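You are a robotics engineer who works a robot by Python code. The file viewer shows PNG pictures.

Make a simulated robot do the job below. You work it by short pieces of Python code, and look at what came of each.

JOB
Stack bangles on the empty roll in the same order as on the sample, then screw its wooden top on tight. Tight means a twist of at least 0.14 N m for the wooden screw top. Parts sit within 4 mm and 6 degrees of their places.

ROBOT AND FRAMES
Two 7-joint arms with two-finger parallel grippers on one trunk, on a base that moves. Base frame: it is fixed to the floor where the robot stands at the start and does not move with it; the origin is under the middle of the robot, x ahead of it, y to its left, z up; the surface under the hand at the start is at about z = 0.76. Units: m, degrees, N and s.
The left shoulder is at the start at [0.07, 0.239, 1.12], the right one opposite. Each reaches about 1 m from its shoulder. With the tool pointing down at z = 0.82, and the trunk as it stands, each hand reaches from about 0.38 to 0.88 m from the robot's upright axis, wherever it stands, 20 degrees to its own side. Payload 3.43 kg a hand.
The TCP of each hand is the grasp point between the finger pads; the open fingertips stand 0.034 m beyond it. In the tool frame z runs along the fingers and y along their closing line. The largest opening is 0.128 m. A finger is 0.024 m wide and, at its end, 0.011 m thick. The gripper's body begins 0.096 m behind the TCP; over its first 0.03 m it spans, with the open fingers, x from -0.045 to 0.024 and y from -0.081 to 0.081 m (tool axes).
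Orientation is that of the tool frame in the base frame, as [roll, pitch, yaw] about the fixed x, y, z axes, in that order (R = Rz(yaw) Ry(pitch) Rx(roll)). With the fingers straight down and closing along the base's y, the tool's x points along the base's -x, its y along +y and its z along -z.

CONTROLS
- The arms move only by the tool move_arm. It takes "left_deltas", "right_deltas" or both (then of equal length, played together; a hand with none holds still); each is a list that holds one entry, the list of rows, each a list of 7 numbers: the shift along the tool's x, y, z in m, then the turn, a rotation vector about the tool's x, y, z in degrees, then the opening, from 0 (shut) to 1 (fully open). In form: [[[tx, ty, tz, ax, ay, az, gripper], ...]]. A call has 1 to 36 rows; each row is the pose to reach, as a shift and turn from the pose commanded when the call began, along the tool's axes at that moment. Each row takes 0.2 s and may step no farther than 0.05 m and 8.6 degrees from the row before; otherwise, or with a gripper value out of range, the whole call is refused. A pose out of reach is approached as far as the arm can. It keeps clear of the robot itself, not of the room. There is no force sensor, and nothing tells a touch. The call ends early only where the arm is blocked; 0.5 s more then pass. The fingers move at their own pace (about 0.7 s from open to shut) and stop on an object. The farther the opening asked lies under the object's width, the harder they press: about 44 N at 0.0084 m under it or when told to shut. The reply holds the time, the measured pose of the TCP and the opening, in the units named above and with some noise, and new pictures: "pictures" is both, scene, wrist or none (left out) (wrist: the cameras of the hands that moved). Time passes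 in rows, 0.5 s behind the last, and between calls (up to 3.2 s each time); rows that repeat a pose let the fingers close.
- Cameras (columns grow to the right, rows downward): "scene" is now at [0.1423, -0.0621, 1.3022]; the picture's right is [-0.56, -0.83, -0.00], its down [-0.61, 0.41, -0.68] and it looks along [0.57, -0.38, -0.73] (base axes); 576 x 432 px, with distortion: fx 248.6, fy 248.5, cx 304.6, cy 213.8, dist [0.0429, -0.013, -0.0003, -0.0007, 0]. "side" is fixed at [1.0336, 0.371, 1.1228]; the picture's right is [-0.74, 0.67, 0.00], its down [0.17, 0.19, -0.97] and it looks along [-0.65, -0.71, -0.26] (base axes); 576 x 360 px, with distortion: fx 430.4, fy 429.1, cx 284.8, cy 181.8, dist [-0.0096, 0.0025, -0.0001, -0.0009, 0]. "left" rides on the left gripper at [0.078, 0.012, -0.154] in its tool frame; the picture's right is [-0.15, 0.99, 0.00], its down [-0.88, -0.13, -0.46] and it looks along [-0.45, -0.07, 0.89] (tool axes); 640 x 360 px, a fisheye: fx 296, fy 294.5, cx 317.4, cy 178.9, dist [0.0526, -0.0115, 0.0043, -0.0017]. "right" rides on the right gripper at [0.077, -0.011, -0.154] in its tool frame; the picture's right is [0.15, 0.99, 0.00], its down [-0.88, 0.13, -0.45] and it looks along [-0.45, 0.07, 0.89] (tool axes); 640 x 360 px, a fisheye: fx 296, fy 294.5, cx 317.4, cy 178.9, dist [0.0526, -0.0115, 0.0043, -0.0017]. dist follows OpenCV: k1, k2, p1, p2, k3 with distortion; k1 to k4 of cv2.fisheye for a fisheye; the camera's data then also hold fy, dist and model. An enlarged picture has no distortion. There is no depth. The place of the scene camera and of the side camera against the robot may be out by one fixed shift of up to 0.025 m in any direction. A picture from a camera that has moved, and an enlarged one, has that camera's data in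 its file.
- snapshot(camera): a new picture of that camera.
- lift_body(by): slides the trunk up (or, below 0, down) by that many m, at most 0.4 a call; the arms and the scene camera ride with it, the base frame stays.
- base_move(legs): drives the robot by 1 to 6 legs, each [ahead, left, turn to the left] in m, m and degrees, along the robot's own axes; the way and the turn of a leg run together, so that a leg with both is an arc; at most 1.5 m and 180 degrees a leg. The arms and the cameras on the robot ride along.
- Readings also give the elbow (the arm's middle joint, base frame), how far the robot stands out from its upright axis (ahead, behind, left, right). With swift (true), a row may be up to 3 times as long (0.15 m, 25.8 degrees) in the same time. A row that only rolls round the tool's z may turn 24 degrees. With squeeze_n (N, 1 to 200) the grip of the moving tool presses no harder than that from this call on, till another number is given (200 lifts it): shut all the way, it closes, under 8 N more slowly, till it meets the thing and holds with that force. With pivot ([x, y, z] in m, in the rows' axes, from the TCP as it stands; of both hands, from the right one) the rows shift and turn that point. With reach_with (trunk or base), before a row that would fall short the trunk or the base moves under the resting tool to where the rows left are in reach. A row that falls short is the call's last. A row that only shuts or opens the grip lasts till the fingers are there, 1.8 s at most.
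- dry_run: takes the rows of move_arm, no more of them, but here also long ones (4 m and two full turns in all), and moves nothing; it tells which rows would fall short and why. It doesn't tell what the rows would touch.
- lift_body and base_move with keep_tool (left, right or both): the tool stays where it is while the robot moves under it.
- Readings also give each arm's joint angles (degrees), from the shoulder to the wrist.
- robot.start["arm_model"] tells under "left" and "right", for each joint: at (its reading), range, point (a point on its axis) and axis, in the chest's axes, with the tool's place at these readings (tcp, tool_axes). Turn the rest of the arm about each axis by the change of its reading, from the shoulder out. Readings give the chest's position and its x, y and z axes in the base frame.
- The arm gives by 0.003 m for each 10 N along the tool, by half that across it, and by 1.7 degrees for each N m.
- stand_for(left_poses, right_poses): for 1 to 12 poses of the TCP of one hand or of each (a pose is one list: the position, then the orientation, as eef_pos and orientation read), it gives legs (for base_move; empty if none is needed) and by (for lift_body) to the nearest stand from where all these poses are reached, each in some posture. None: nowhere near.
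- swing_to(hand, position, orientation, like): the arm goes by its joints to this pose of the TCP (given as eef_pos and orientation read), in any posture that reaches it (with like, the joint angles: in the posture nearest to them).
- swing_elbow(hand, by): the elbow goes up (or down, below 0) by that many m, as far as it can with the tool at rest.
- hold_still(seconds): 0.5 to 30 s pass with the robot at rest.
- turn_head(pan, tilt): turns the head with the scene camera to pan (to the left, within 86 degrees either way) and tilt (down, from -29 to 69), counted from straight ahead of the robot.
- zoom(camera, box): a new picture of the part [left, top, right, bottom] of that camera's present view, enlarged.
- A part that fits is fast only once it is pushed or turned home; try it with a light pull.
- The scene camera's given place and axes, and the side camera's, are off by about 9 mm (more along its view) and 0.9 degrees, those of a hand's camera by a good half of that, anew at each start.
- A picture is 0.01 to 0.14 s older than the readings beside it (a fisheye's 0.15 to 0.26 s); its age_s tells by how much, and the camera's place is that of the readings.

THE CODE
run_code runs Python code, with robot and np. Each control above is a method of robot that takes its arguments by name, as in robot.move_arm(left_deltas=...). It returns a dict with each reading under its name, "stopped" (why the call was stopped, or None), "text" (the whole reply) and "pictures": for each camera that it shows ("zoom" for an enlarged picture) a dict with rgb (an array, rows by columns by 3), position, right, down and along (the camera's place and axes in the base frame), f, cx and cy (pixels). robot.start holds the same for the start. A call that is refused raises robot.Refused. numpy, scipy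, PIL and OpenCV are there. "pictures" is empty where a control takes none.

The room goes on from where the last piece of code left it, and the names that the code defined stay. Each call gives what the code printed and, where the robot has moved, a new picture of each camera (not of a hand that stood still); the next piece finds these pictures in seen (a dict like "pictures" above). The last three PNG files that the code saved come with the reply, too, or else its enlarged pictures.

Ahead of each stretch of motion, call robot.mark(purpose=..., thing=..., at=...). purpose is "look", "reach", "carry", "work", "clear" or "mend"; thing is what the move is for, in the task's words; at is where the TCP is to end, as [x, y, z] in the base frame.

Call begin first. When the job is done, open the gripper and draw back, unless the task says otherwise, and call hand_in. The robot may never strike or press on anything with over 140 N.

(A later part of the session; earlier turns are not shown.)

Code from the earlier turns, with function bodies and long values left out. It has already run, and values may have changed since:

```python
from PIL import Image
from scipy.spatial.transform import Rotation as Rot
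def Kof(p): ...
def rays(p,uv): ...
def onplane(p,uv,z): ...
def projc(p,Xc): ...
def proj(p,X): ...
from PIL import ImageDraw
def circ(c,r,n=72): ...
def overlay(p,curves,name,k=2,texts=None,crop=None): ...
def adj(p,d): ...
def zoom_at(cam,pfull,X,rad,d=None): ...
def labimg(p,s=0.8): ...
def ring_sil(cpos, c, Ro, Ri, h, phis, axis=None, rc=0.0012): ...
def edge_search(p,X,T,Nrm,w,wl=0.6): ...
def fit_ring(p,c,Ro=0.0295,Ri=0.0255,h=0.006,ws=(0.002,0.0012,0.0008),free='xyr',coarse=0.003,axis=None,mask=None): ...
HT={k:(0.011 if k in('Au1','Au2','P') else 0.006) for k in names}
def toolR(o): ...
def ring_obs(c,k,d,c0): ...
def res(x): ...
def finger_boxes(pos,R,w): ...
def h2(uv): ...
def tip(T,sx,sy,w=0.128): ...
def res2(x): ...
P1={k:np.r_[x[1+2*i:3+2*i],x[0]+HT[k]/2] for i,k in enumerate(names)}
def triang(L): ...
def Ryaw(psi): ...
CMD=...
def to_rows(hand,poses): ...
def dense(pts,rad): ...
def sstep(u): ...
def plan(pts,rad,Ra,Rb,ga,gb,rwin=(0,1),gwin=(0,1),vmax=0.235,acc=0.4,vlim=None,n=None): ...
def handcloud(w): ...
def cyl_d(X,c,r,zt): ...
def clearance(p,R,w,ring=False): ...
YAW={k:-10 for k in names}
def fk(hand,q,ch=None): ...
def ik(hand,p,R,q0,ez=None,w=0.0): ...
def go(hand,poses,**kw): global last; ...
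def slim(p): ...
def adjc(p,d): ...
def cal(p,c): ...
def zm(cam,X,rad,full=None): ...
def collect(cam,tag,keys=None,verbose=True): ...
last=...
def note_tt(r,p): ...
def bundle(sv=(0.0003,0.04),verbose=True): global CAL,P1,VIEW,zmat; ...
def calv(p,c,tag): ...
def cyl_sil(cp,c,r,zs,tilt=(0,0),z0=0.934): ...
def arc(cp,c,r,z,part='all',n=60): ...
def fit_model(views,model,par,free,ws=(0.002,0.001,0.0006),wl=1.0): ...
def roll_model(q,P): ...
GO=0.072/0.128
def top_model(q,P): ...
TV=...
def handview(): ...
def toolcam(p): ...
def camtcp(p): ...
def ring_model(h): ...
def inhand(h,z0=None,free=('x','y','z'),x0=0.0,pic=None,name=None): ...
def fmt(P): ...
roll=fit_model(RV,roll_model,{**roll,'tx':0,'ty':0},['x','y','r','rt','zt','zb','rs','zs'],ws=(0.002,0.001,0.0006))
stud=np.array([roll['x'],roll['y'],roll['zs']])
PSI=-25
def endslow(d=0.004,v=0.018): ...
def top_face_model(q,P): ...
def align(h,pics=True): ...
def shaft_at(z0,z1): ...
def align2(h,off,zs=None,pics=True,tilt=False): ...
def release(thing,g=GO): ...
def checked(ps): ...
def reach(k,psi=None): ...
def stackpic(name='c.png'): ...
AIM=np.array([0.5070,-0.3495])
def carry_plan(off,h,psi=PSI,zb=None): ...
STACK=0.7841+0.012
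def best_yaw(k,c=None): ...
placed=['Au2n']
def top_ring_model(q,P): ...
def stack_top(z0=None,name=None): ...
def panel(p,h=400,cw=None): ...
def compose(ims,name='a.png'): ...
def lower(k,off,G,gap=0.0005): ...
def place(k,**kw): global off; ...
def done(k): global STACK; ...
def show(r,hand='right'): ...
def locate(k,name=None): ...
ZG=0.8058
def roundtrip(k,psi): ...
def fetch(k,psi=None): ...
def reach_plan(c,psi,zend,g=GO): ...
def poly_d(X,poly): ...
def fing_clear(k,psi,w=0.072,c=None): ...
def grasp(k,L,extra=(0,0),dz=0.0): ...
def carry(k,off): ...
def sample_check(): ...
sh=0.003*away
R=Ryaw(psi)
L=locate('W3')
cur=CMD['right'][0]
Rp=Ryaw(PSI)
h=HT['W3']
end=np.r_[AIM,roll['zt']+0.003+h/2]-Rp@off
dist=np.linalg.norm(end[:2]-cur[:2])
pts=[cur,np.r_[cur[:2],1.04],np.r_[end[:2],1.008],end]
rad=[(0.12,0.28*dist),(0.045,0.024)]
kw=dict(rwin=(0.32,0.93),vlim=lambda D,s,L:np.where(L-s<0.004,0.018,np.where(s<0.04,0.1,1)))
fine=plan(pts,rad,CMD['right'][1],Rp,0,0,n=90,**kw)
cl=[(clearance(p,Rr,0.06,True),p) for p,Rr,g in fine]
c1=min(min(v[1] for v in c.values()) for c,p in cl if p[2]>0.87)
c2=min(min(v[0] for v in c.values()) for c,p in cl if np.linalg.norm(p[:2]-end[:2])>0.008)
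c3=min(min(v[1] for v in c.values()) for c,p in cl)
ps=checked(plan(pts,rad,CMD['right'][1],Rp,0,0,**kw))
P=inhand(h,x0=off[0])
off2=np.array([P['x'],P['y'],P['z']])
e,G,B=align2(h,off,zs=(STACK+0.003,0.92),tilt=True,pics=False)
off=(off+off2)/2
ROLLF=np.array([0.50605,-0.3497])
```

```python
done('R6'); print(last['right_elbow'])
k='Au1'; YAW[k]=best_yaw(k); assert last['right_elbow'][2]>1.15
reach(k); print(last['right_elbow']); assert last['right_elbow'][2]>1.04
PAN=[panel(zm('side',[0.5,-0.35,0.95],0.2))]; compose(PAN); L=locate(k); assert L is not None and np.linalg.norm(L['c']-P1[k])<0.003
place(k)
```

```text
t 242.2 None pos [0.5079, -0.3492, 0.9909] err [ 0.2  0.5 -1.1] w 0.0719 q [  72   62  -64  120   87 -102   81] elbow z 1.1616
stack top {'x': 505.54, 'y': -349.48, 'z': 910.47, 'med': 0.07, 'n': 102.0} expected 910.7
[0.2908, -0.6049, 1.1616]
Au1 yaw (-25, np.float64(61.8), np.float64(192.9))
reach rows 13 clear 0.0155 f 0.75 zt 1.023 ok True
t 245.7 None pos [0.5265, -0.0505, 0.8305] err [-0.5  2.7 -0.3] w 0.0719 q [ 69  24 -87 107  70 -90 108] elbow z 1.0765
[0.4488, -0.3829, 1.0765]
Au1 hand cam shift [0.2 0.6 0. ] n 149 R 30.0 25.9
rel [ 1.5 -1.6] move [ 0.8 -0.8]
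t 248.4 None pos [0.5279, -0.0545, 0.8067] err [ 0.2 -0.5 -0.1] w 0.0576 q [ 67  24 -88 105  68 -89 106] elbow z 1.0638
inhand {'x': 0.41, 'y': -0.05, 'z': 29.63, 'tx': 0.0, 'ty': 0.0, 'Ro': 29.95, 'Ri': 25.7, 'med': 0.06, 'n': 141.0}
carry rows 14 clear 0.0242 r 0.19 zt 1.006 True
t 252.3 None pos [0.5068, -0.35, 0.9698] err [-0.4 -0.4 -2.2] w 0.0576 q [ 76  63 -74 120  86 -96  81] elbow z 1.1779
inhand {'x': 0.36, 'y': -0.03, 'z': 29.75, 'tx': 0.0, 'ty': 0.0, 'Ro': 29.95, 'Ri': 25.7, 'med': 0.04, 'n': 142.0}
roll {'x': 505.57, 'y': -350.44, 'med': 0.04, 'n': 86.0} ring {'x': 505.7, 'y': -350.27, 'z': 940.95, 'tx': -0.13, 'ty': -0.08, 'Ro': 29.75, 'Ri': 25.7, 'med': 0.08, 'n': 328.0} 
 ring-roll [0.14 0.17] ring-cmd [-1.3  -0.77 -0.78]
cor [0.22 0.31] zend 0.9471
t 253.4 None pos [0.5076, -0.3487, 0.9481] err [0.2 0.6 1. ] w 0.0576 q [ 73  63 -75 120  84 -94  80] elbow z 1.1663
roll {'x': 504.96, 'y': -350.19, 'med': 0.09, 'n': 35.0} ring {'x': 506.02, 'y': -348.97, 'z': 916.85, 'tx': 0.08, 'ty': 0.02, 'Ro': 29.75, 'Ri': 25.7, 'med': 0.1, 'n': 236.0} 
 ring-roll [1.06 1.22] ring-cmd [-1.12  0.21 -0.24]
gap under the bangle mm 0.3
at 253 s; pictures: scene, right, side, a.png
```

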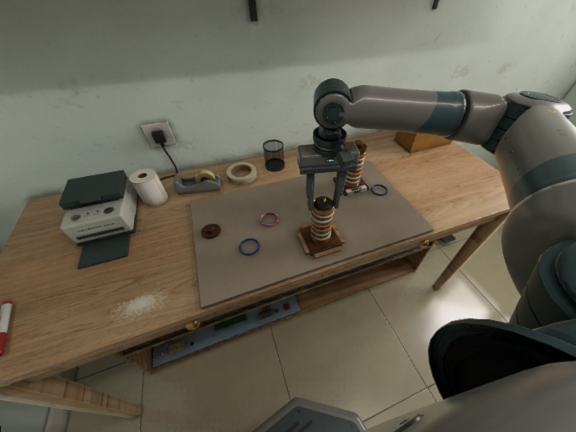

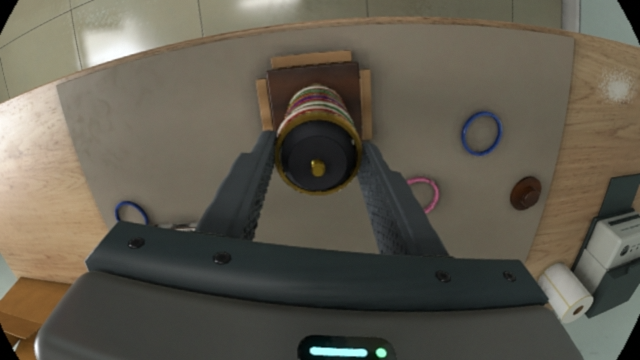

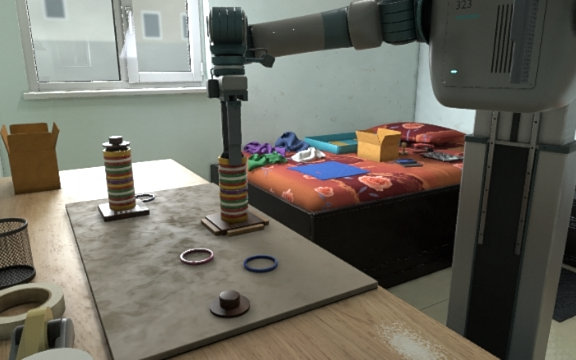

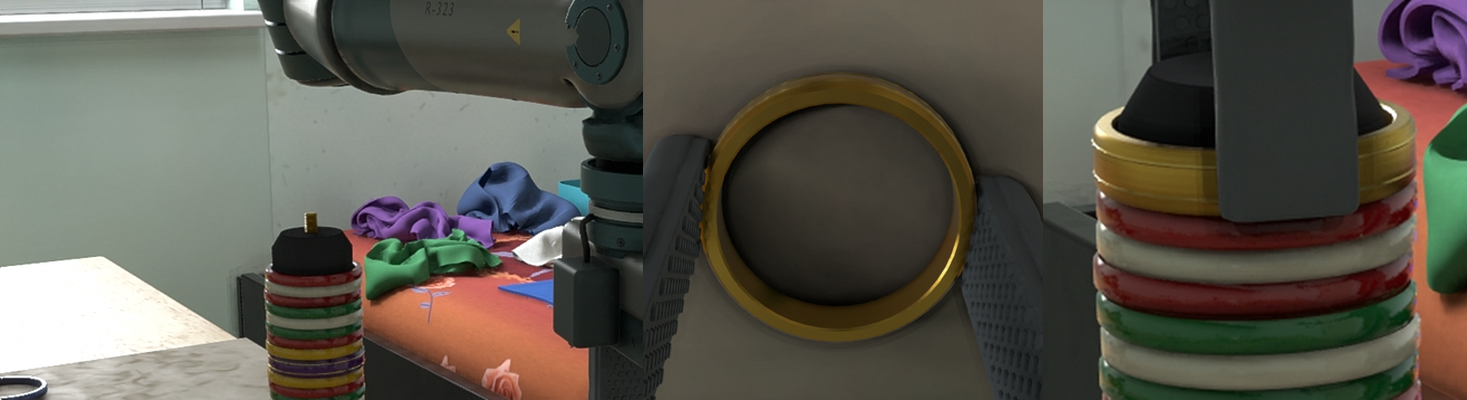

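```python
release('gold bangle'); placed.append('Au1'); STACK+=HT['Au1']; print(placed,len(placed))
TV2=[calv(zm('side',[0.71,-0.079,0.781],0.045),'side','start'),cal(zm('scene',[0.71,-0.079,0.781],0.045),'scene')]
def top_model(q,P):
    cp=np.array(q['position']); c=[P['x'],P['y']]
    F=[arc(cp,c,P['r'],P['zd'],'far'),arc(cp,c,P['r'],P['zb'],'near'),arc(cp,c,P['r'],P['zd'],'near'),cyl_sil(cp,c,P['rk'],np.linspace(P['zd']+.003,P['zk']-.003,10)),arc(cp,c,P['rk']-0.0008,P['zk'],'far')]
    return [np.concatenate(t) for t in zip(*F)]
top=fit_model(TV2,top_model,dict(x=0.7102,y=-0.0789,r=0.0291,zb=0.7708,zd=0.775,rk=0.0149,zk=0.790),['x','y','r','zb','zd','rk','zk'],ws=(0.002,0.001,0.0006)); print(fmt(top))
q=TV[2]; c0=np.array([0.7108,-0.0789])
for uv,z_ in [((581,555),.784),((694,546),.784),((483,611),.784),((854,695),.784),((615,603),.7913),((517,654),.7913),((683,931),.7913),((779,877),.7913),((843,792),.7913)]:
    X=onplane(q,[h2(uv)],z_)[0][:2]-c0; print(round(np.degrees(np.arctan2(X[1],X[0]))%30,1),round(np.linalg.norm(X)*1000,1),end='; ')
compose([panel(zm('side',[0.654,-0.594,0.865],0.235),800,cw=110),panel(zm('side',[0.506,-0.35,0.865],0.235),800,cw=110)])
```

```text
t 255.0 None pos [0.5095, -0.3492, 0.9918] err [ 2.1  0.1 -0.2] w 0.0717 q [ 77  63 -72 120  88 -98  81] elbow z 1.1841
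['Au2n', 'R2', 'W1', 'R1', 'G4', 'W4', 'G3', 'R4', 'Y1', 'P', 'Y2', 'R5', 'G2', 'W2', 'G1', 'R3', 'W3', 'R6', 'Au1'] 19
{'x': 710.76, 'y': -78.46, 'r': 28.92, 'zb': 770.01, 'zd': 775.0, 'rk': 14.93, 'zk': 789.49, 'med': 0.07, 'n': 226.0}
16.9 13.8; 13.9 14.1; 19.1 13.8; 4.3 17.4; 18.1 13.5; 18.8 13.9; 18.4 14.5; 18.8 14.4; 19.5 14.4;
at 255 s; pictures: scene, right, side, a.png
```

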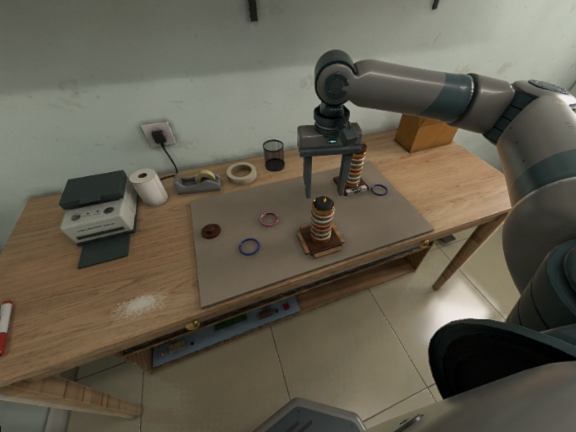

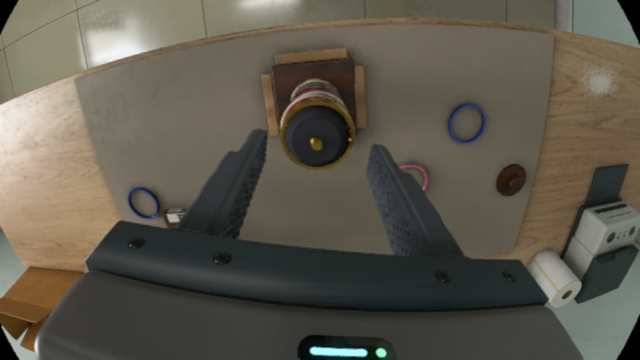

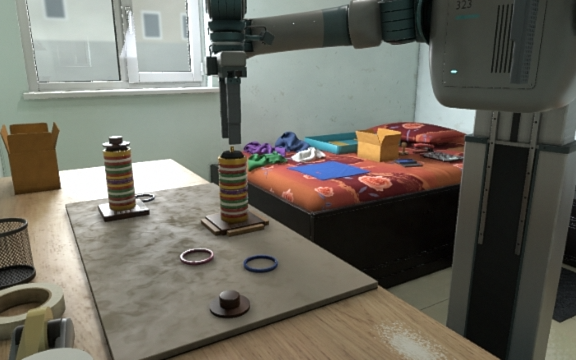

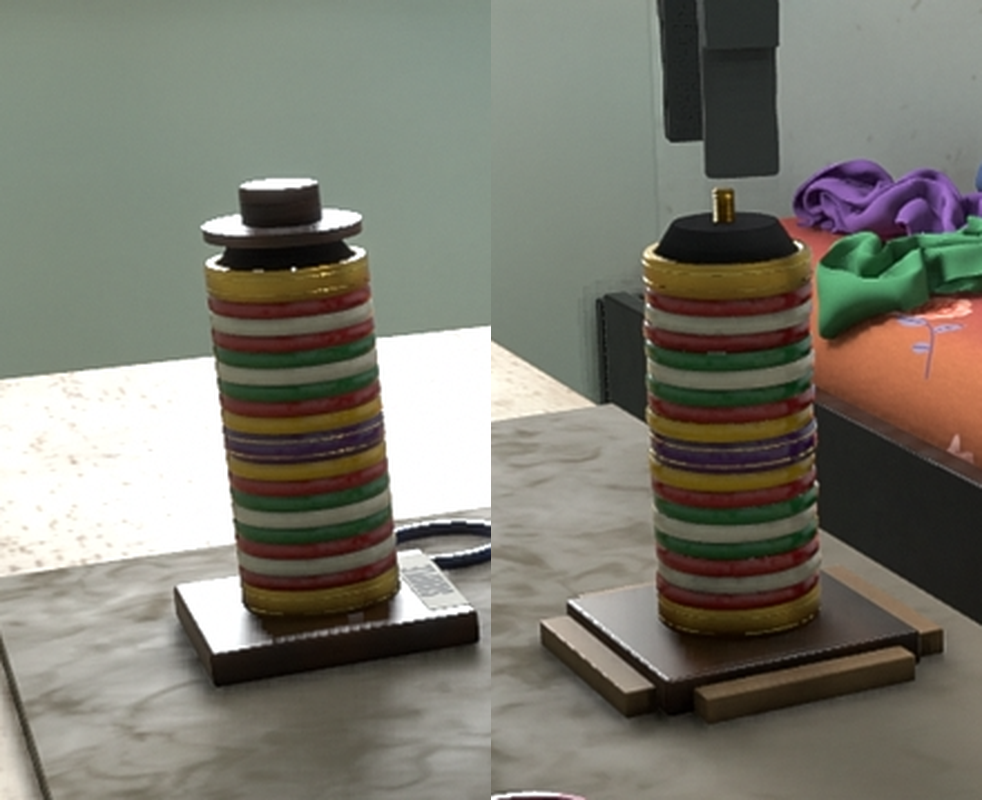

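```python
def stud_model(q,P):
    cp=np.array(q['position']); c=[P['x'],P['y']]
    F=[cyl_sil(cp,c,0.004,np.linspace(P['zt']+.003,P['zs']-.002,12)),arc(cp,c,0.0032,P['zs'],'far',16),arc(cp,c,roll['rt'],P['zt'],'far',40)]
    return [np.concatenate(t) for t in zip(*F)]
SV=[calv(zm('side',[0.506,-0.35,0.936],0.035),'side','start'),cal(zm('scene',[0.506,-0.35,0.936],0.035),'scene')]
SF=fit_model(SV,stud_model,dict(x=0.506,y=-0.3497,zt=0.9327,zs=0.9441),['x','y','zt','zs'],ws=(0.0015,0.001,0.0005)); print(fmt(SF))
def trap(u,e=0.12):
    u=np.clip(u,0,1); return np.where(u<e,u*u/(2*e),np.where(u>1-e,1-e-(1-u)**2/(2*e),u-e/2))/(1-e)
def plan_rot(pts,rad,psa,psb,ga,gb,rwin=(0,1),gwin=(0,1),vmax=0.235,acc=0.4,vlim=None,wmax=41):
    D=dense(pts,rad); ds=np.linalg.norm(np.diff(D,axis=0),axis=1); s=np.r_[0,np.cumsum(ds)]; L=s[-1]
    uu=lambda q:trap((q/L-rwin[0])/(rwin[1]-rwin[0]),0.06)
    v=np.full(len(s),vmax); dth=np.abs(np.gradient(uu(s),s+np.arange(len(s))*1e-12))*abs(psb-psa); v=np.minimum(v,wmax/np.maximum(dth,1e-6))
    if vlim is not None: v=np.minimum(v,vlim(D,s,L))
    v[0]=v[-1]=0.015
    for i in range(1,len(v)): v[i]=min(v[i],np.sqrt(v[i-1]**2+2*acc*ds[i-1]))
    for i in range(len(v)-2,-1,-1): v[i]=min(v[i],np.sqrt(v[i+1]**2+2*acc*0.7*ds[i]))
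    t=np.r_[0,np.cumsum(ds/((v[1:]+v[:-1])/2))]; N=int(np.ceil(t[-1]/0.2)); ss=np.interp(np.arange(1,N+1)/N*t[-1],t,s)
    return [(np.array([np.interp(q,s,D[:,j]) for j in range(3)]),Ryaw(psa+(psb-psa)*float(uu(q))),ga+(gb-ga)*sstep((q/L-gwin[0])/(gwin[1]-gwin[0]))) for q in ss]
topc=np.array([0.7104,-0.0787]); GT=0.046/0.128; ZT=0.8062+0.005+0.0015
cur=CMD['right'][0]; end=np.r_[topc,ZT+0.028]; dist=np.linalg.norm(end[:2]-cur[:2])
ps=plan_rot([cur,np.r_[end[:2],1.015],end],[(0.7*dist,0.15)],PSI,93.5,GO,GT,rwin=(0,0.93),gwin=(0.25,0.7),vlim=endslow(0.003,0.02))
cl=[min(min(v) for v in clearance(p,Rr,g*.128).values()) for p,Rr,g in ps]; print(len(ps),np.round(cl,3)); assert min(cl)>0.011
robot.mark(purpose='reach',thing='wooden top',at=[*topc,round(ZT,4)]); r=go('right',checked(ps))
z=robot.zoom(camera='right',box=[258,80,382,204])['pictures']['zoom']; q=cal(z,'right')
tp=fit_model([q],top_model,{**top,'x':topc[0],'y':topc[1],'zb':0.7706,'zd':0.7755,'zk':0.79},['x','y'],ws=(0.003,0.0015,0.0007)); print(fmt(tp),'tcp',camtcp(z)[0])
a=np.radians(18.5+30*np.arange(13)); overlay(q,[circ([tp['x'],tp['y'],0.7755],0.029),np.c_[tp['x']+0.0143*np.cos(a),tp['y']+0.0143*np.sin(a),a*0+0.79]],'a.png',k=1)
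```

```text
{'x': 506.5, 'y': -349.94, 'zt': 932.51, 'zs': 943.64, 'med': 0.08, 'n': 87.0}
19 [0.024 0.014 0.02  0.032 0.052 0.079 0.108 0.138 0.168 0.197 0.222 0.227
 0.231 0.235 0.238 0.24  0.236 0.233 0.232]
t 260.0 None pos [0.7098, -0.0762, 0.8414] err [-0.6  2.5  0.7] w 0.0461 q [ 75  16 -85  69  76 -86 -41] elbow z 1.1146
{'x': 710.55, 'y': -77.48, 'r': 28.92, 'zb': 770.6, 'zd': 775.5, 'rk': 14.93, 'zk': 790.0, 'med': 0.1, 'n': 101.0} tcp [ 0.70999053 -0.07643853  0.84062769]
at 260 s; pictures: scene, right, side, a.png
```

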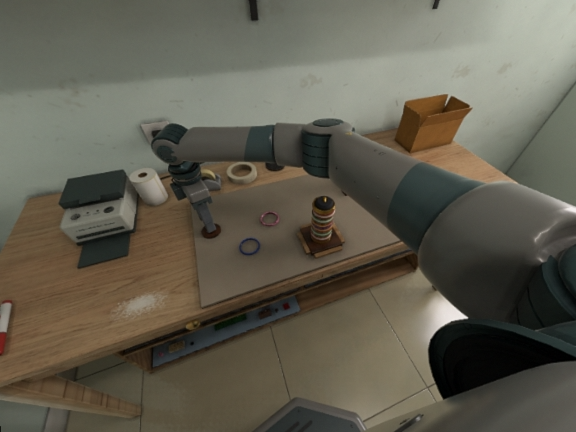

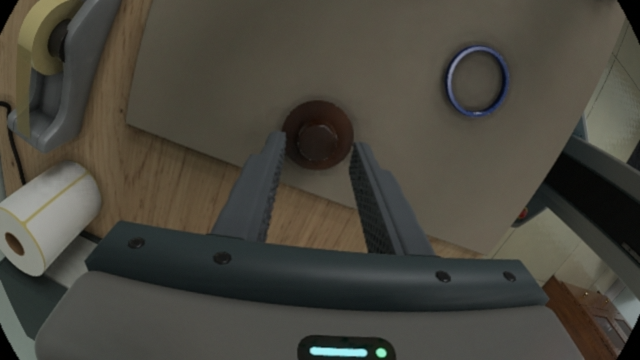

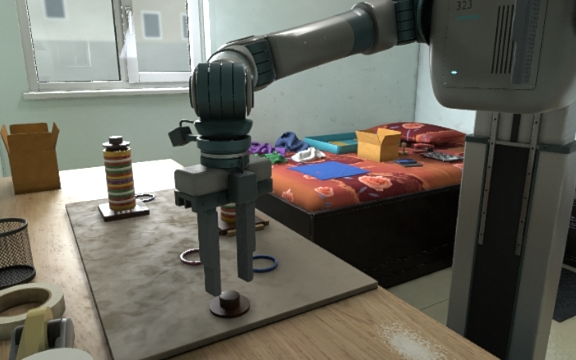

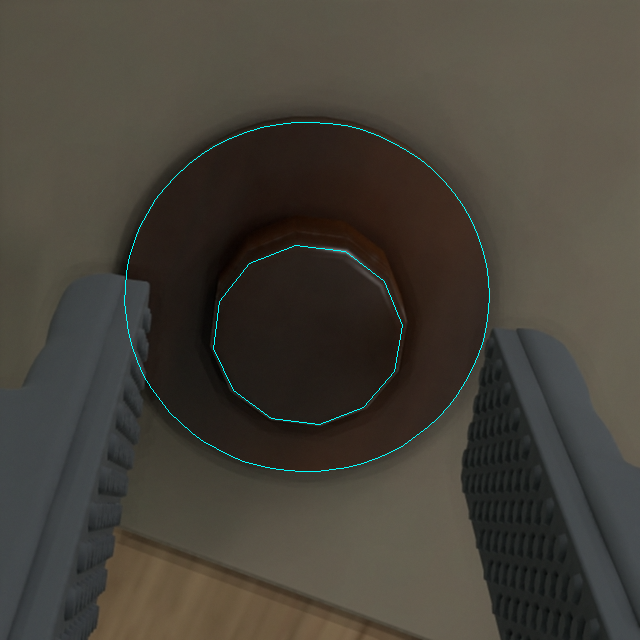

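```python
cur,R,g=CMD['right']; d=np.array([0.0003,-0.0005]); H=cur[2]-ZT
ps=[(np.r_[cur[:2]+d*fx,ZT+H*fz],R,g) for fz,fx in [(0.72,0.6),(0.36,1),(0.11,1),(0.02,1),(0,1)]]; ps.append((ps[-1][0],R,0.0))
robot.mark(purpose='reach',thing='wooden top',at=ps[-1][0].round(4).tolist()); r=go('right',checked(ps),squeeze_n=15)
def knob_model(q,P):   # in the tool frame (z along the fingers); P['z'] is the disc's upper face
    a=np.radians(np.r_[np.linspace(-50,50,24),np.linspace(135,225,22)]); N=np.c_[np.cos(a),np.sin(a),0*a]; T=np.c_[-N[:,1],N[:,0],N[:,2]]
    X=np.array([P['x'],P['y'],P['z']])+0.029*N; X[:24,2]+=0.005
    X[:,2]+=P['tx']*(X[:,0]-P['x'])
    return X,T,N
def top_inhand(z0,free=('x','y'),name=None):
    z=robot.zoom(camera='right',box=[258,90,382,214])['pictures']['zoom']; q=toolcam(z)
    P=fit_model([q],knob_model,dict(x=0.,y=0.,z=z0,tx=0.),list(free),ws=(0.002,0.001,0.0005))
    a=np.radians(15+30*np.arange(13))
    if name: overlay(q,[X[None] for X in knob_model(q,P)[0]]+[np.c_[P['x']+0.0143*np.cos(a),P['y']+0.0143*np.sin(a),a*0+P['z']-0.0145]],name,k=1)
    return P
P=top_inhand(0.037,name='a.png'); print(fmt(P)); print(fmt(top_inhand(0.037,free=('x','y','z')))); print(camtcp(handview())[0])
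compose([panel(zm('side',[0.71,-0.079,0.785],0.05),400)],'b.png')
```

```text
t 263.0 None pos [0.7104, -0.0781, 0.8124] err [-0.3  1.1 -0.3] w 0.0291 q [ 74  15 -86  67  76 -83 -42] elbow z 1.1038
{'x': -1.77, 'y': -0.03, 'z': 37.0, 'tx': 0.0, 'med': 0.03, 'n': 33.0}
{'x': -1.83, 'y': -0.01, 'z': 37.18, 'tx': 0.0, 'med': 0.02, 'n': 31.0}
[ 0.71055355 -0.07846098  0.81271032]
at 263 s; pictures: scene, right, side, a.png, b.png
```

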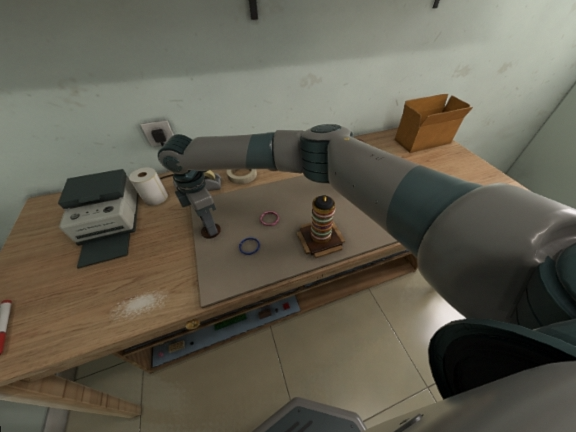

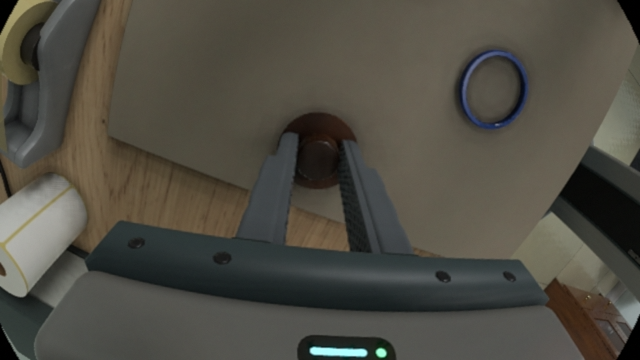

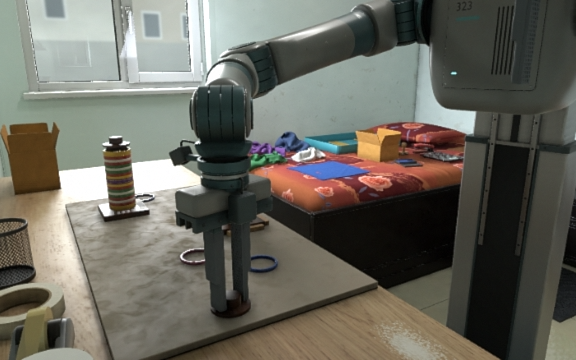

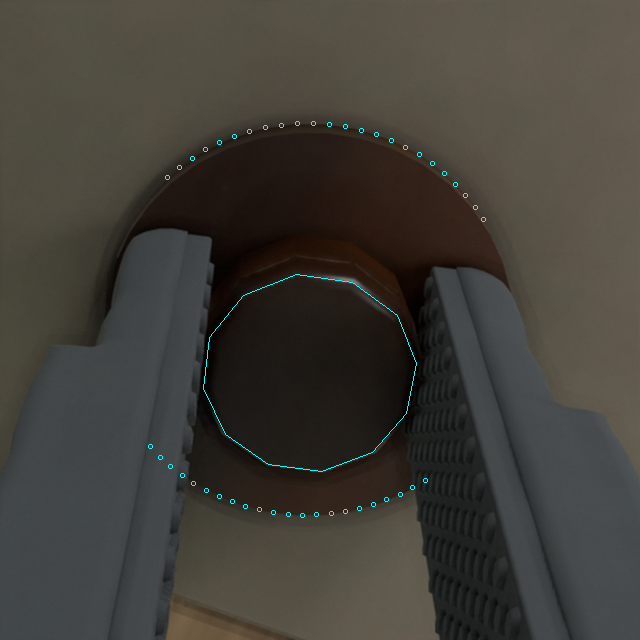

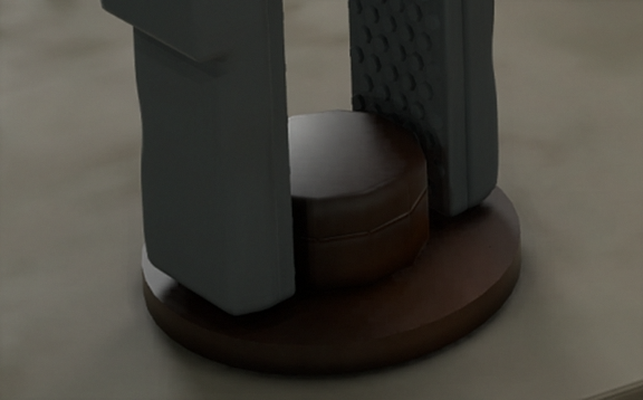

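```python
offT=np.array([-0.0018,0,0.042])   # centre of the disc's underside in the tool frame
STUD=np.array([0.5063,-0.3498]); PS0=218.5
cur=CMD['right'][0]; Rp=Ryaw(PS0); end=np.r_[STUD+[0.0005,0.0002],0.9475]-Rp@offT; dist=np.linalg.norm(end[:2]-cur[:2]); zt=1.018
pts=[cur,np.r_[cur[:2],zt],np.r_[end[:2],zt],end]; rad=[(0.19,0.5*dist),(0.04,0.02)]
ps=plan_rot(pts,rad,93.5,PS0,0,0,rwin=(0.02,0.94),vlim=endslow(0.004,0.016))
def topclear(p,R):
    X=np.r_[circ(offT,0.029,24),circ(offT,0.015,12),[offT]]@R.T+p; return min(cyl_d(X,stud,0.031,0.934).min(),cyl_d(X,stud,0.004,0.945).min())
print(len(ps),np.round([topclear(p,R) for p,R,g in ps],3))
def turn_rows(c,z0,z1,psa,psb,g,off=offT,step=22):
    n=int(np.ceil(abs(psb-psa)/step))+1; out=[]
    for i in range(1,n+1):
        u=float(trap(i/n,0.5/n*2)); ps_=psa+(psb-psa)*u; R=Ryaw(ps_); out.append((np.r_[c,z0+(z1-z0)*u]-R@off,R,g))
    return out
# test the carry and a whole stroke behind it, without moving
def to_rows_cont(hand,poses):
    rows=to_rows(hand,poses); return rows
t=robot.dry_run(right_deltas=[to_rows('right',ps[::2]+[ps[-1]]+[(np.r_[STUD,0.938]-Ryaw(a)@offT,Ryaw(a),0) for a in np.arange(PS0,-112,-55)])]); print(t['text'])
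robot.mark(purpose='carry',thing='wooden top',at=end.round(4).tolist()); r=go('right',checked(ps)); print([l for l in r['text'].split('\n') if 'allow' in l])
def disc_model(q,P):
    cp=np.array(q['position']); c=[P['x'],P['y']]
    F=[arc(cp,c,0.029,P['z'],'near',80),arc(cp,c,0.029,P['z']+0.005,'near',80),arc(cp,c,0.029,P['z']+0.005,'far',60),cyl_sil(cp,c,0.029,np.linspace(P['z']+.001,P['z']+.004,8))]
    X,T,N=[np.concatenate(t) for t in zip(*F)]; X=X.copy(); X[:,2]-=P['tx']*(X[:,0]-c[0])+P['ty']*(X[:,1]-c[1]); return X,T,N
def disc_fit(z0,c=None,name='a.png',ws=(0.002,0.001,0.0005)):
    c=STUD if c is None else c; cw=np.r_[c,z0]
    V=[calv(zm('side',cw,0.045),'side','start'),cal(zm('scene',cw+[0,0,0.003],0.045),'scene')]
    D=fit_model(V,disc_model,dict(x=c[0],y=c[1],z=z0,tx=0.,ty=0.),['x','y','z'],ws=ws); D=fit_model(V,disc_model,D,['x','y','z','tx','ty'],ws=(0.0007,0.0004))
    print('disc',fmt(D))
    ims=[]
    for q in V:
        im=Image.fromarray(q['rgb']); d=ImageDraw.Draw(im)
        for u in proj(q,disc_model(q,D)[0][::4]): d.point(tuple(u),fill=(0,255,255))
        ims.append(im.resize((int(im.width*520/im.height),520),Image.LANCZOS))
    compose(ims,name); return D,V
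D,V=disc_fit(0.9475); print('cmd',(CMD['right'][0]+CMD['right'][1]@offT).round(4)); print(fmt(top_inhand(0.037)))
```

```text
21 [0.281 0.28  0.278 0.273 0.265 0.252 0.237 0.216 0.195 0.171 0.146 0.121
 0.096 0.073 0.053 0.042 0.032 0.026 0.013 0.006 0.003]
right hand would fall short: row 19 (row 19: joint 7 at its end (1 is at the shoulder); short by 0.001 m and 20.0 degrees; another posture of the arm reaches the last pose; with reach_with the robot looks for a place from which the rows are in reach)
t 268.2 None pos [0.5084, -0.3486, 0.9907] err [ 0.2 -0.1  1.2] w 0.0291 q [  82   63  -79  120   89  -96 -162] elbow z 1.1979
["right joints allow a turn about the tool's z of: [330.0, -10.0]"]
disc {'x': 506.56, 'y': -350.33, 'z': 947.54, 'tx': 0.22, 'ty': 0.38, 'med': 0.07, 'n': 137.0}
cmd [ 0.5068 -0.3496  0.9475]
{'x': -1.76, 'y': 0.08, 'z': 37.0, 'tx': 0.0, 'med': 0.04, 'n': 39.0}
at 268 s; pictures: scene, right, side, a.png
```

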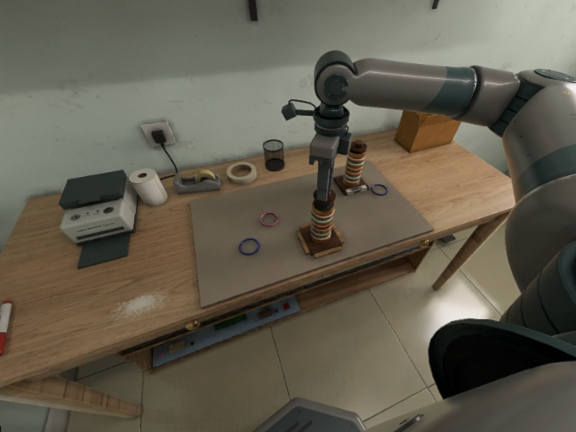

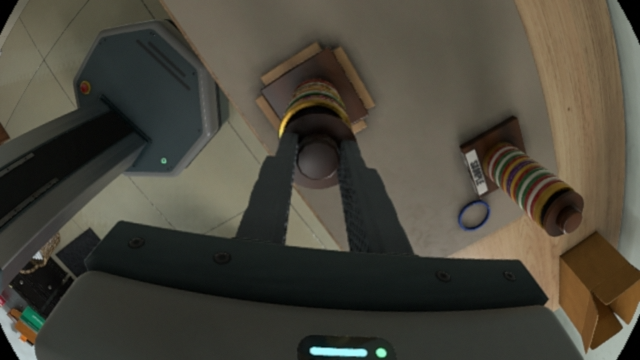

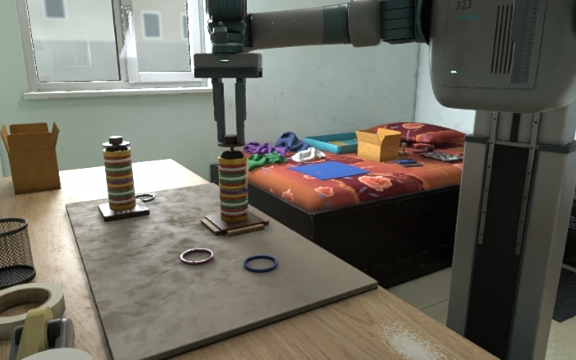

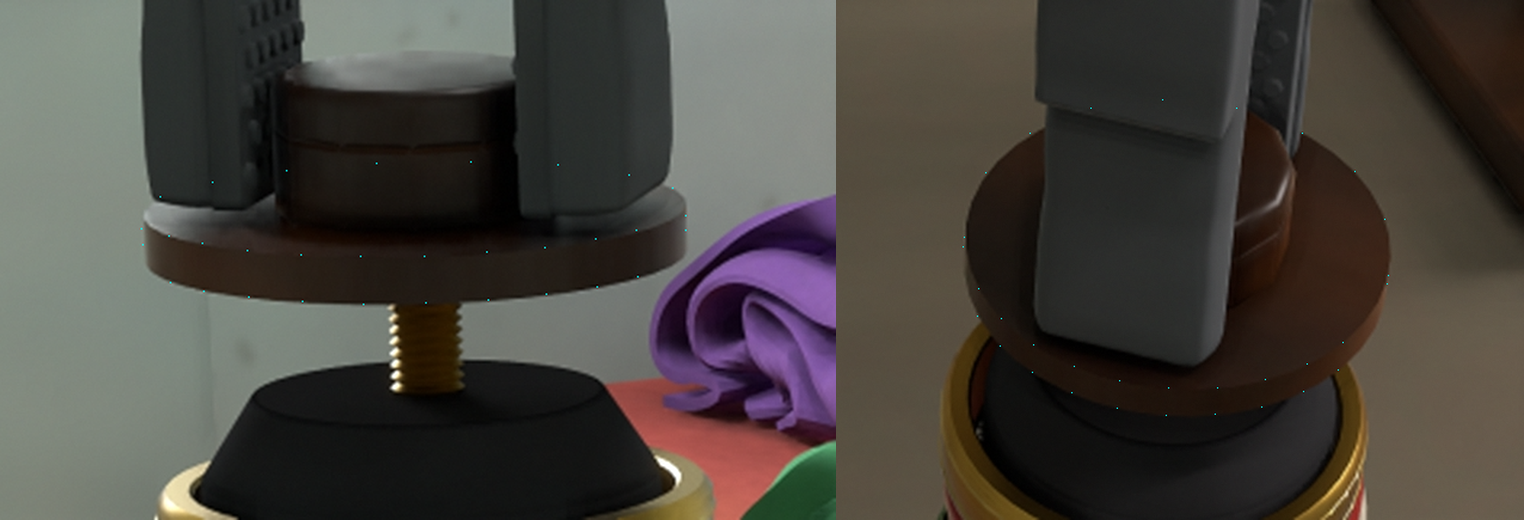

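```python
cur,R,_=CMD['right']; cor=np.array([-0.0003,0.0005])
ps=[(np.r_[cur[:2]+cor*f,cur[2]-dz],R,0.0) for f,dz in [(1,0.001),(1,0.0025),(1,0.0042),(1,0.0058),(1,0.007),(1,0.0075)]]
robot.mark(purpose='carry',thing='wooden top',at=ps[-1][0].round(4).tolist()); r=go('right',ps)
D,V=disc_fit(0.9412,ws=(0.003,0.0015,0.0005)); print('cmd',(CMD['right'][0]+CMD['right'][1]@offT).round(4)); print(fmt(top_inhand(0.037,free=('x','y','z'))))
```

```text
t 269.8 None pos [0.5069, -0.3475, 0.9816] err [-1.   0.5 -0.4] w 0.0291 q [  84   63  -81  120   89  -94 -162] elbow z 1.1968
disc {'x': 506.33, 'y': -349.11, 'z': 939.74, 'tx': 0.42, 'ty': 0.51, 'med': 0.08, 'n': 141.0}
cmd [ 0.5065 -0.3491  0.94  ]
{'x': 1.24, 'y': -0.48, 'z': 31.7, 'tx': 0.0, 'med': 0.06, 'n': 29.0}
at 270 s; pictures: scene, right, side, a.png
```

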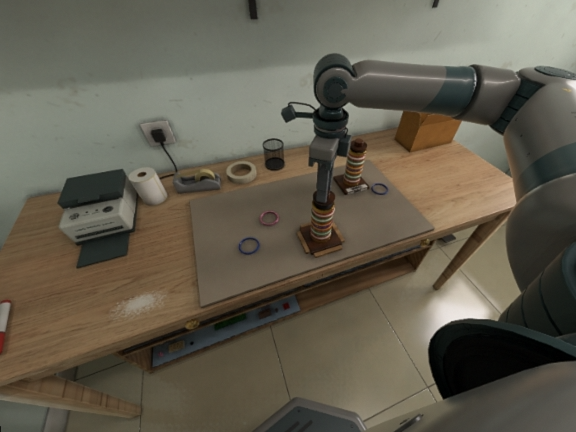

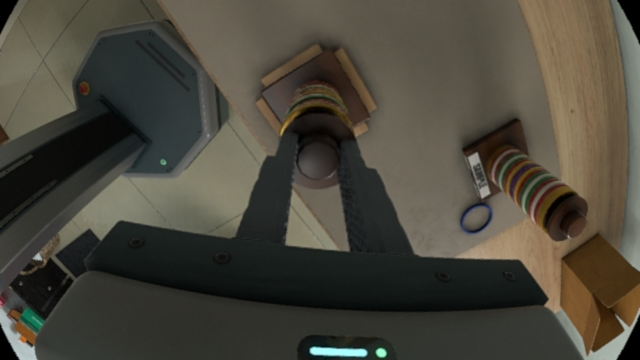

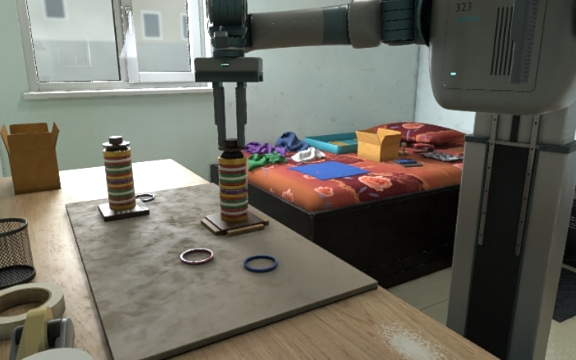

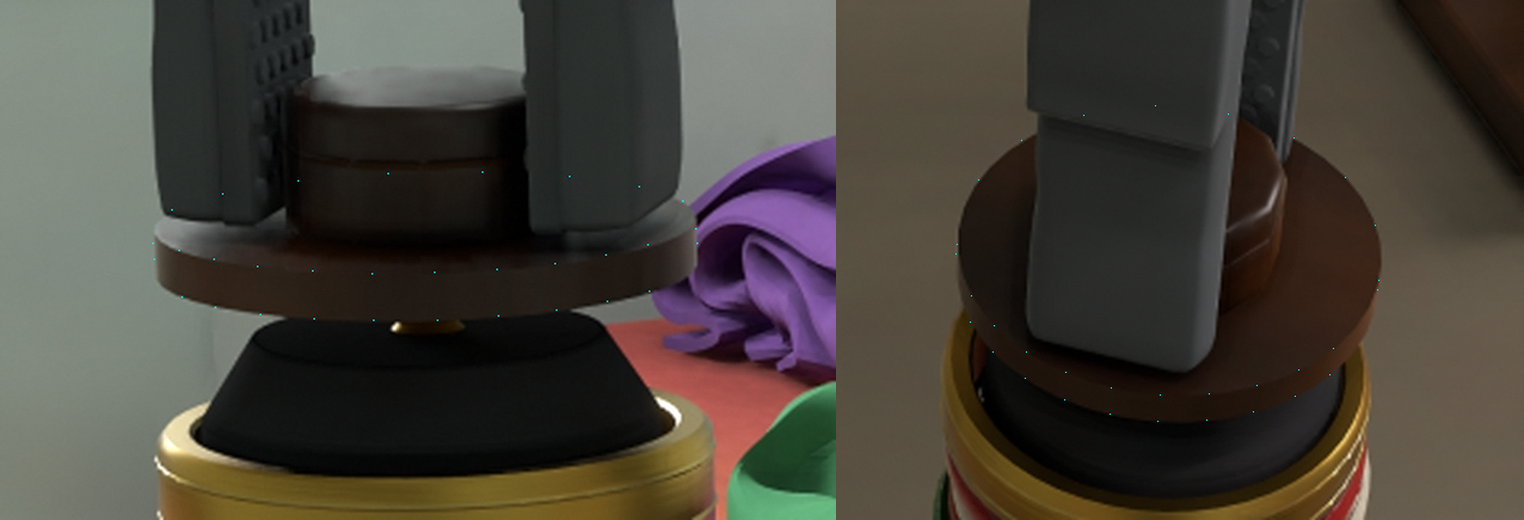

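```python
cur,R,_=CMD['right']; cor=np.array([0.0,-0.0003])
ps=[(np.r_[cur[:2]+cor*f,cur[2]-dz],R,0.0) for f,dz in [(1,0.001),(1,0.0021),(1,0.003),(1,0.0033)]]
robot.mark(purpose='carry',thing='wooden top',at=ps[-1][0].round(4).tolist()); r=go('right',ps)
D,V=disc_fit(0.9378,ws=(0.003,0.0015,0.0005)); print('cmd',(CMD['right'][0]+CMD['right'][1]@offT).round(4))
```

```text
t 270.6 None pos [0.5076, -0.3485, 0.9813] err [-0.3 -0.2  2.6] w 0.0291 q [  83   63  -81  120   89  -94 -162] elbow z 1.1961
disc {'x': 506.18, 'y': -349.77, 'z': 937.71, 'tx': 0.16, 'ty': 0.08, 'med': 0.07, 'n': 147.0}
cmd [ 0.5065 -0.3494  0.9367]
at 271 s; pictures: scene, side, a.png
```

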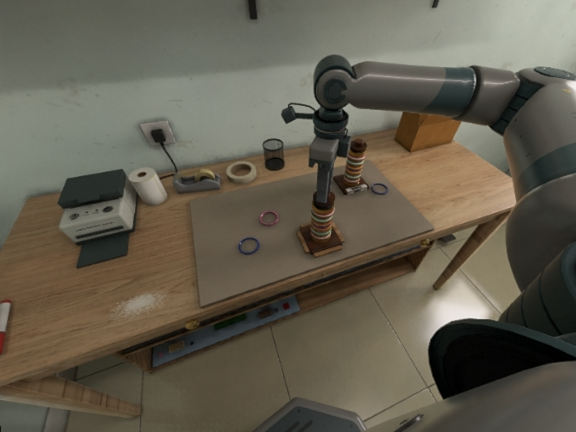

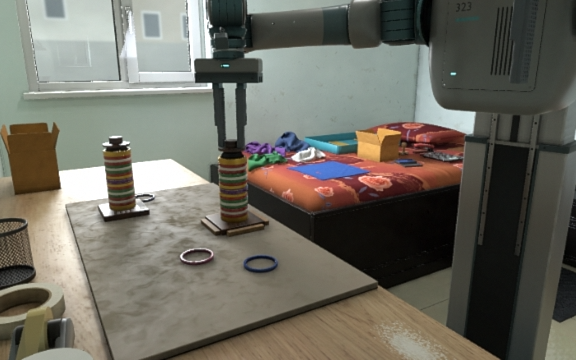

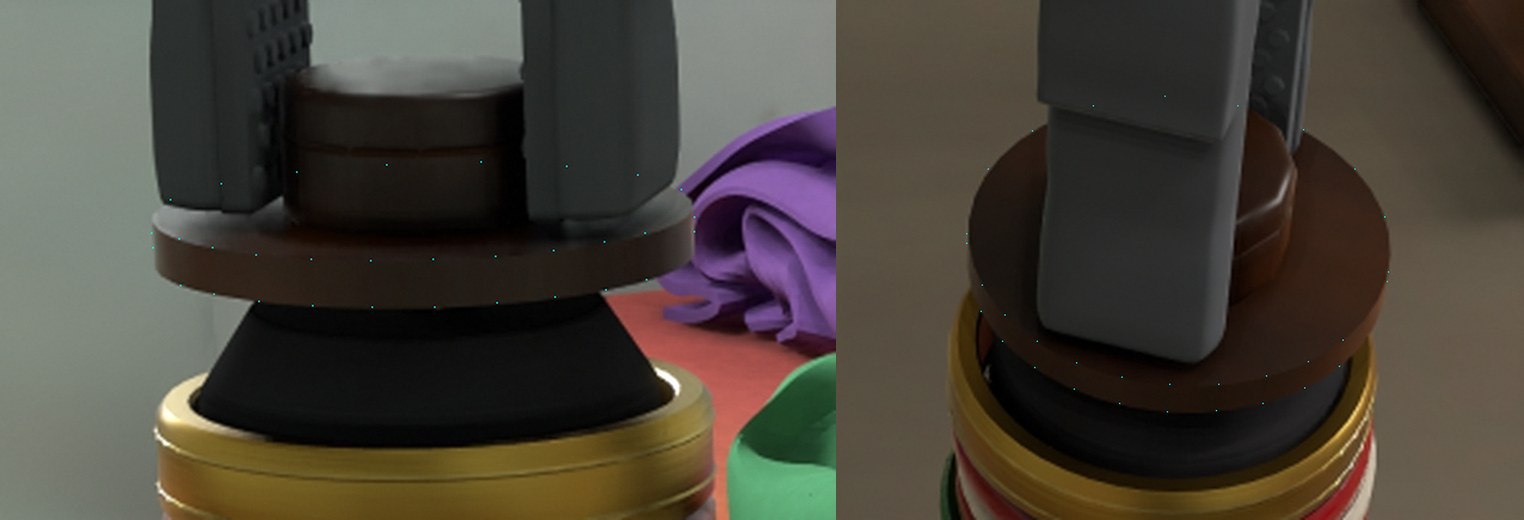

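```python
AX=np.array([0.5068,-0.34955]); YAWC=PS0
def roll_to(psb,z1,g,off,step=21,pre=(),post=(),**kw):
    """turn about the stud's axis to yaw psb; z1: commanded height of the point off at the end"""
    global YAWC,last
    p0,Rc,g0=CMD['right']; c0=p0+Rc@off; psa=YAWC; n=int(np.ceil(abs(psb-psa)/step))+1; rows=[]; poses=[]
    def add(p,ps_,g_): rows.append([*(Rc.T@(p-p0)),0,0,psa-ps_,float(g_)]); poses.append((p,Ryaw(ps_),g_))
    for g_ in pre: add(p0,psa,g_)
    for i in range(1,n+1):
        u=float(trap(i/n,1.0/n)); ps_=psa+(psb-psa)*u; w=min(1,i/3)
        add(np.r_[c0[:2]+(AX-c0[:2])*w,c0[2]+(z1-c0[2])*u]-Ryaw(ps_)@off,ps_,g)
    for g_ in post: add(poses[-1][0],psb,g_)
    r=robot.move_arm(right_deltas=[rows],**kw); CMD['right']=list(poses[-1]); YAWC=psb; last=r; show(r)
    er=np.degrees(Rot.from_matrix(toolR(r['right_orientation'])@CMD['right'][1].T).as_rotvec()); print('   rot err',er.round(2),'j7',r['right_joint angles'][6],[l for l in r['text'].split('\n') if 'allow' in l or 'short' in l])
    return r
robot.mark(purpose='work',thing='wooden top',at=[*AX,0.977])
try: r=roll_to(PS0-300,0.9352,0.0,offT)
except robot.Refused as ex: print('refused',ex)
D,V=disc_fit(0.9362,ws=(0.003,0.0015,0.0005))
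```

```text
t 274.4 None pos [0.507, -0.3473, 0.9782] err [0.5 0.5 1. ] w 0.0291 q [ 81  63 -79 120  88 -95 138] elbow z 1.194
   rot err [-0.1  -0.01 -0.3 ] j7 138.1 ["right joints allow a turn about the tool's z of: [30.0, -310.0]"]
disc {'x': 505.86, 'y': -349.72, 'z': 936.6, 'tx': 0.18, 'ty': 0.21, 'med': 0.05, 'n': 152.0}
at 274 s; pictures: scene, right, side, a.png
```

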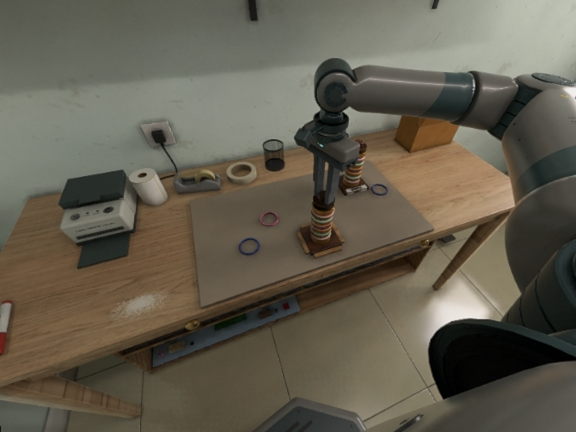

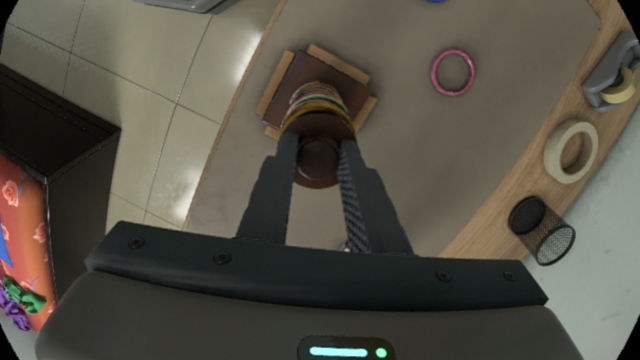

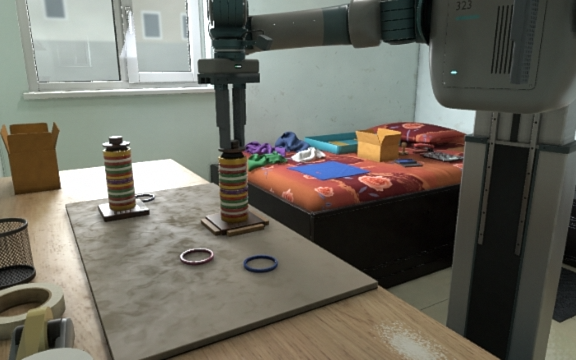

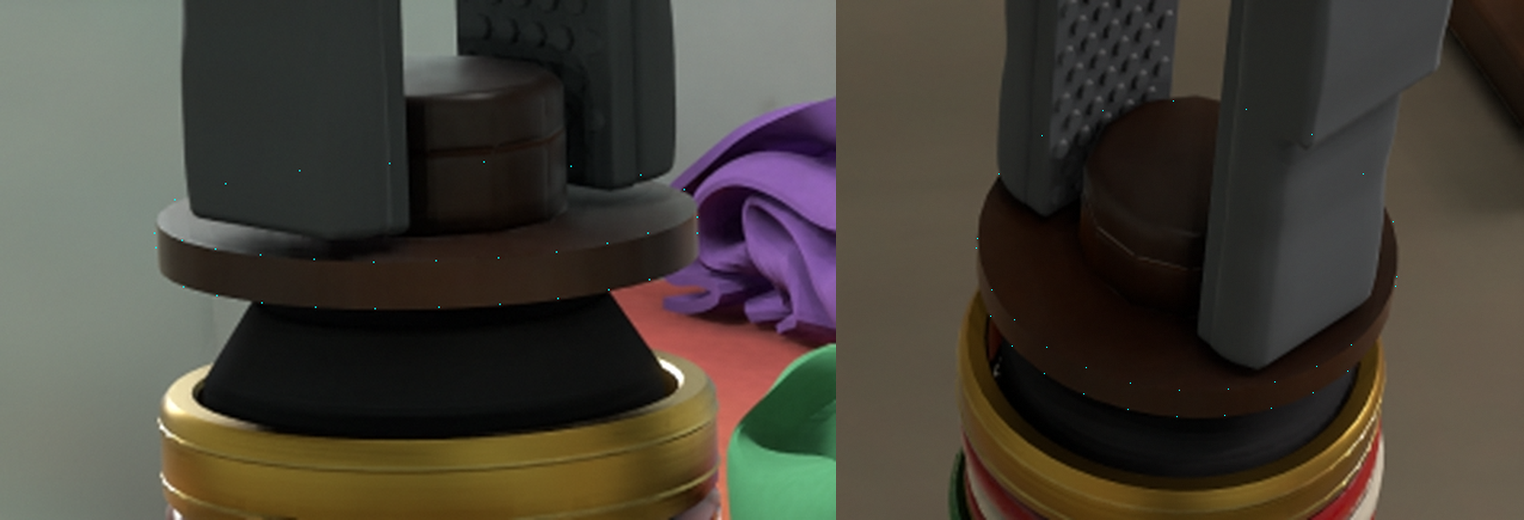

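```python
offC=np.array([0,0,0.042]); GR=0.041/0.128
def roll_to(psb,z1,g,off,step=22,pre=(),zfast=False,**kw):
    global YAWC,last
    p0,Rc,g0=CMD['right']; c0=p0+Rc@off; psa=YAWC; n=int(np.ceil(abs(psb-psa)/step))+1; rows=[]; poses=[]
    def add(p,ps_,g_): rows.append([*(Rc.T@(p-p0)),0,0,psa-ps_,float(g_)]); poses.append((p,Ryaw(ps_),g_))
    for g_ in pre: add(p0,psa,g_)
    for i in range(1,n+1):
        u=float(trap(i/n,1.0/n)); ps_=psa+(psb-psa)*u; w=min(1,i/3)
        add(np.r_[c0[:2]+(AX-c0[:2])*w,c0[2]+(z1-c0[2])*(min(1,0.6*i) if zfast else u)]-Ryaw(ps_)@off,ps_,g)
    r=robot.move_arm(right_deltas=[rows],**kw); CMD['right']=list(poses[-1]); YAWC=psb; last=r; show(r)
    er=np.degrees(Rot.from_matrix(toolR(r['right_orientation'])@CMD['right'][1].T).as_rotvec()); print('   rot err',er.round(2),'j7',r['right_joint angles'][6],[l for l in r['text'].split('\n') if 'allow' in l or 'short' in l])
    assert not r['stopped'] and 'short' not in r['text']
    return r
robot.mark(purpose='work',thing='wooden top',at=[*AX,0.979])
zd=D['z']; roll_to(PS0,zd+0.0008,GR,offC,pre=(GR,),zfast=True)
D,V=disc_fit(zd,name='b.png'); assert abs(D['z']-zd)<0.0004
roll_to(PS0-300,zd+0.0008-0.0014,0.0,offC,pre=(0.0,))
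D,V=disc_fit(zd-0.001)
```

```text
t 278.4 None pos [0.507, -0.3489, 0.9774] err [ 0.2  0.7 -2. ] w 0.0408 q [  81   64  -80  120   88  -94 -162] elbow z 1.197
   rot err [-0.27  0.17  0.1 ] j7 -162.5 ["right joints allow a turn about the tool's z of: [330.0, -10.0]"]
disc {'x': 505.97, 'y': -349.48, 'z': 936.58, 'tx': 0.08, 'ty': -0.03, 'med': 0.07, 'n': 145.0}
t 282.9 None pos [0.5064, -0.3488, 0.9783] err [-0.4  0.8  0.3] w 0.0295 q [ 77  63 -75 120  86 -96 137] elbow z 1.1836
   rot err [-0.13  0.18 -0.  ] j7 137.3 ["right joints allow a turn about the tool's z of: [30.0, -310.0]"]
disc {'x': 506.14, 'y': -349.67, 'z': 935.64, 'tx': 0.32, 'ty': 0.25, 'med': 0.06, 'n': 147.0}
at 283 s; pictures: scene, side, b.png, a.png
```

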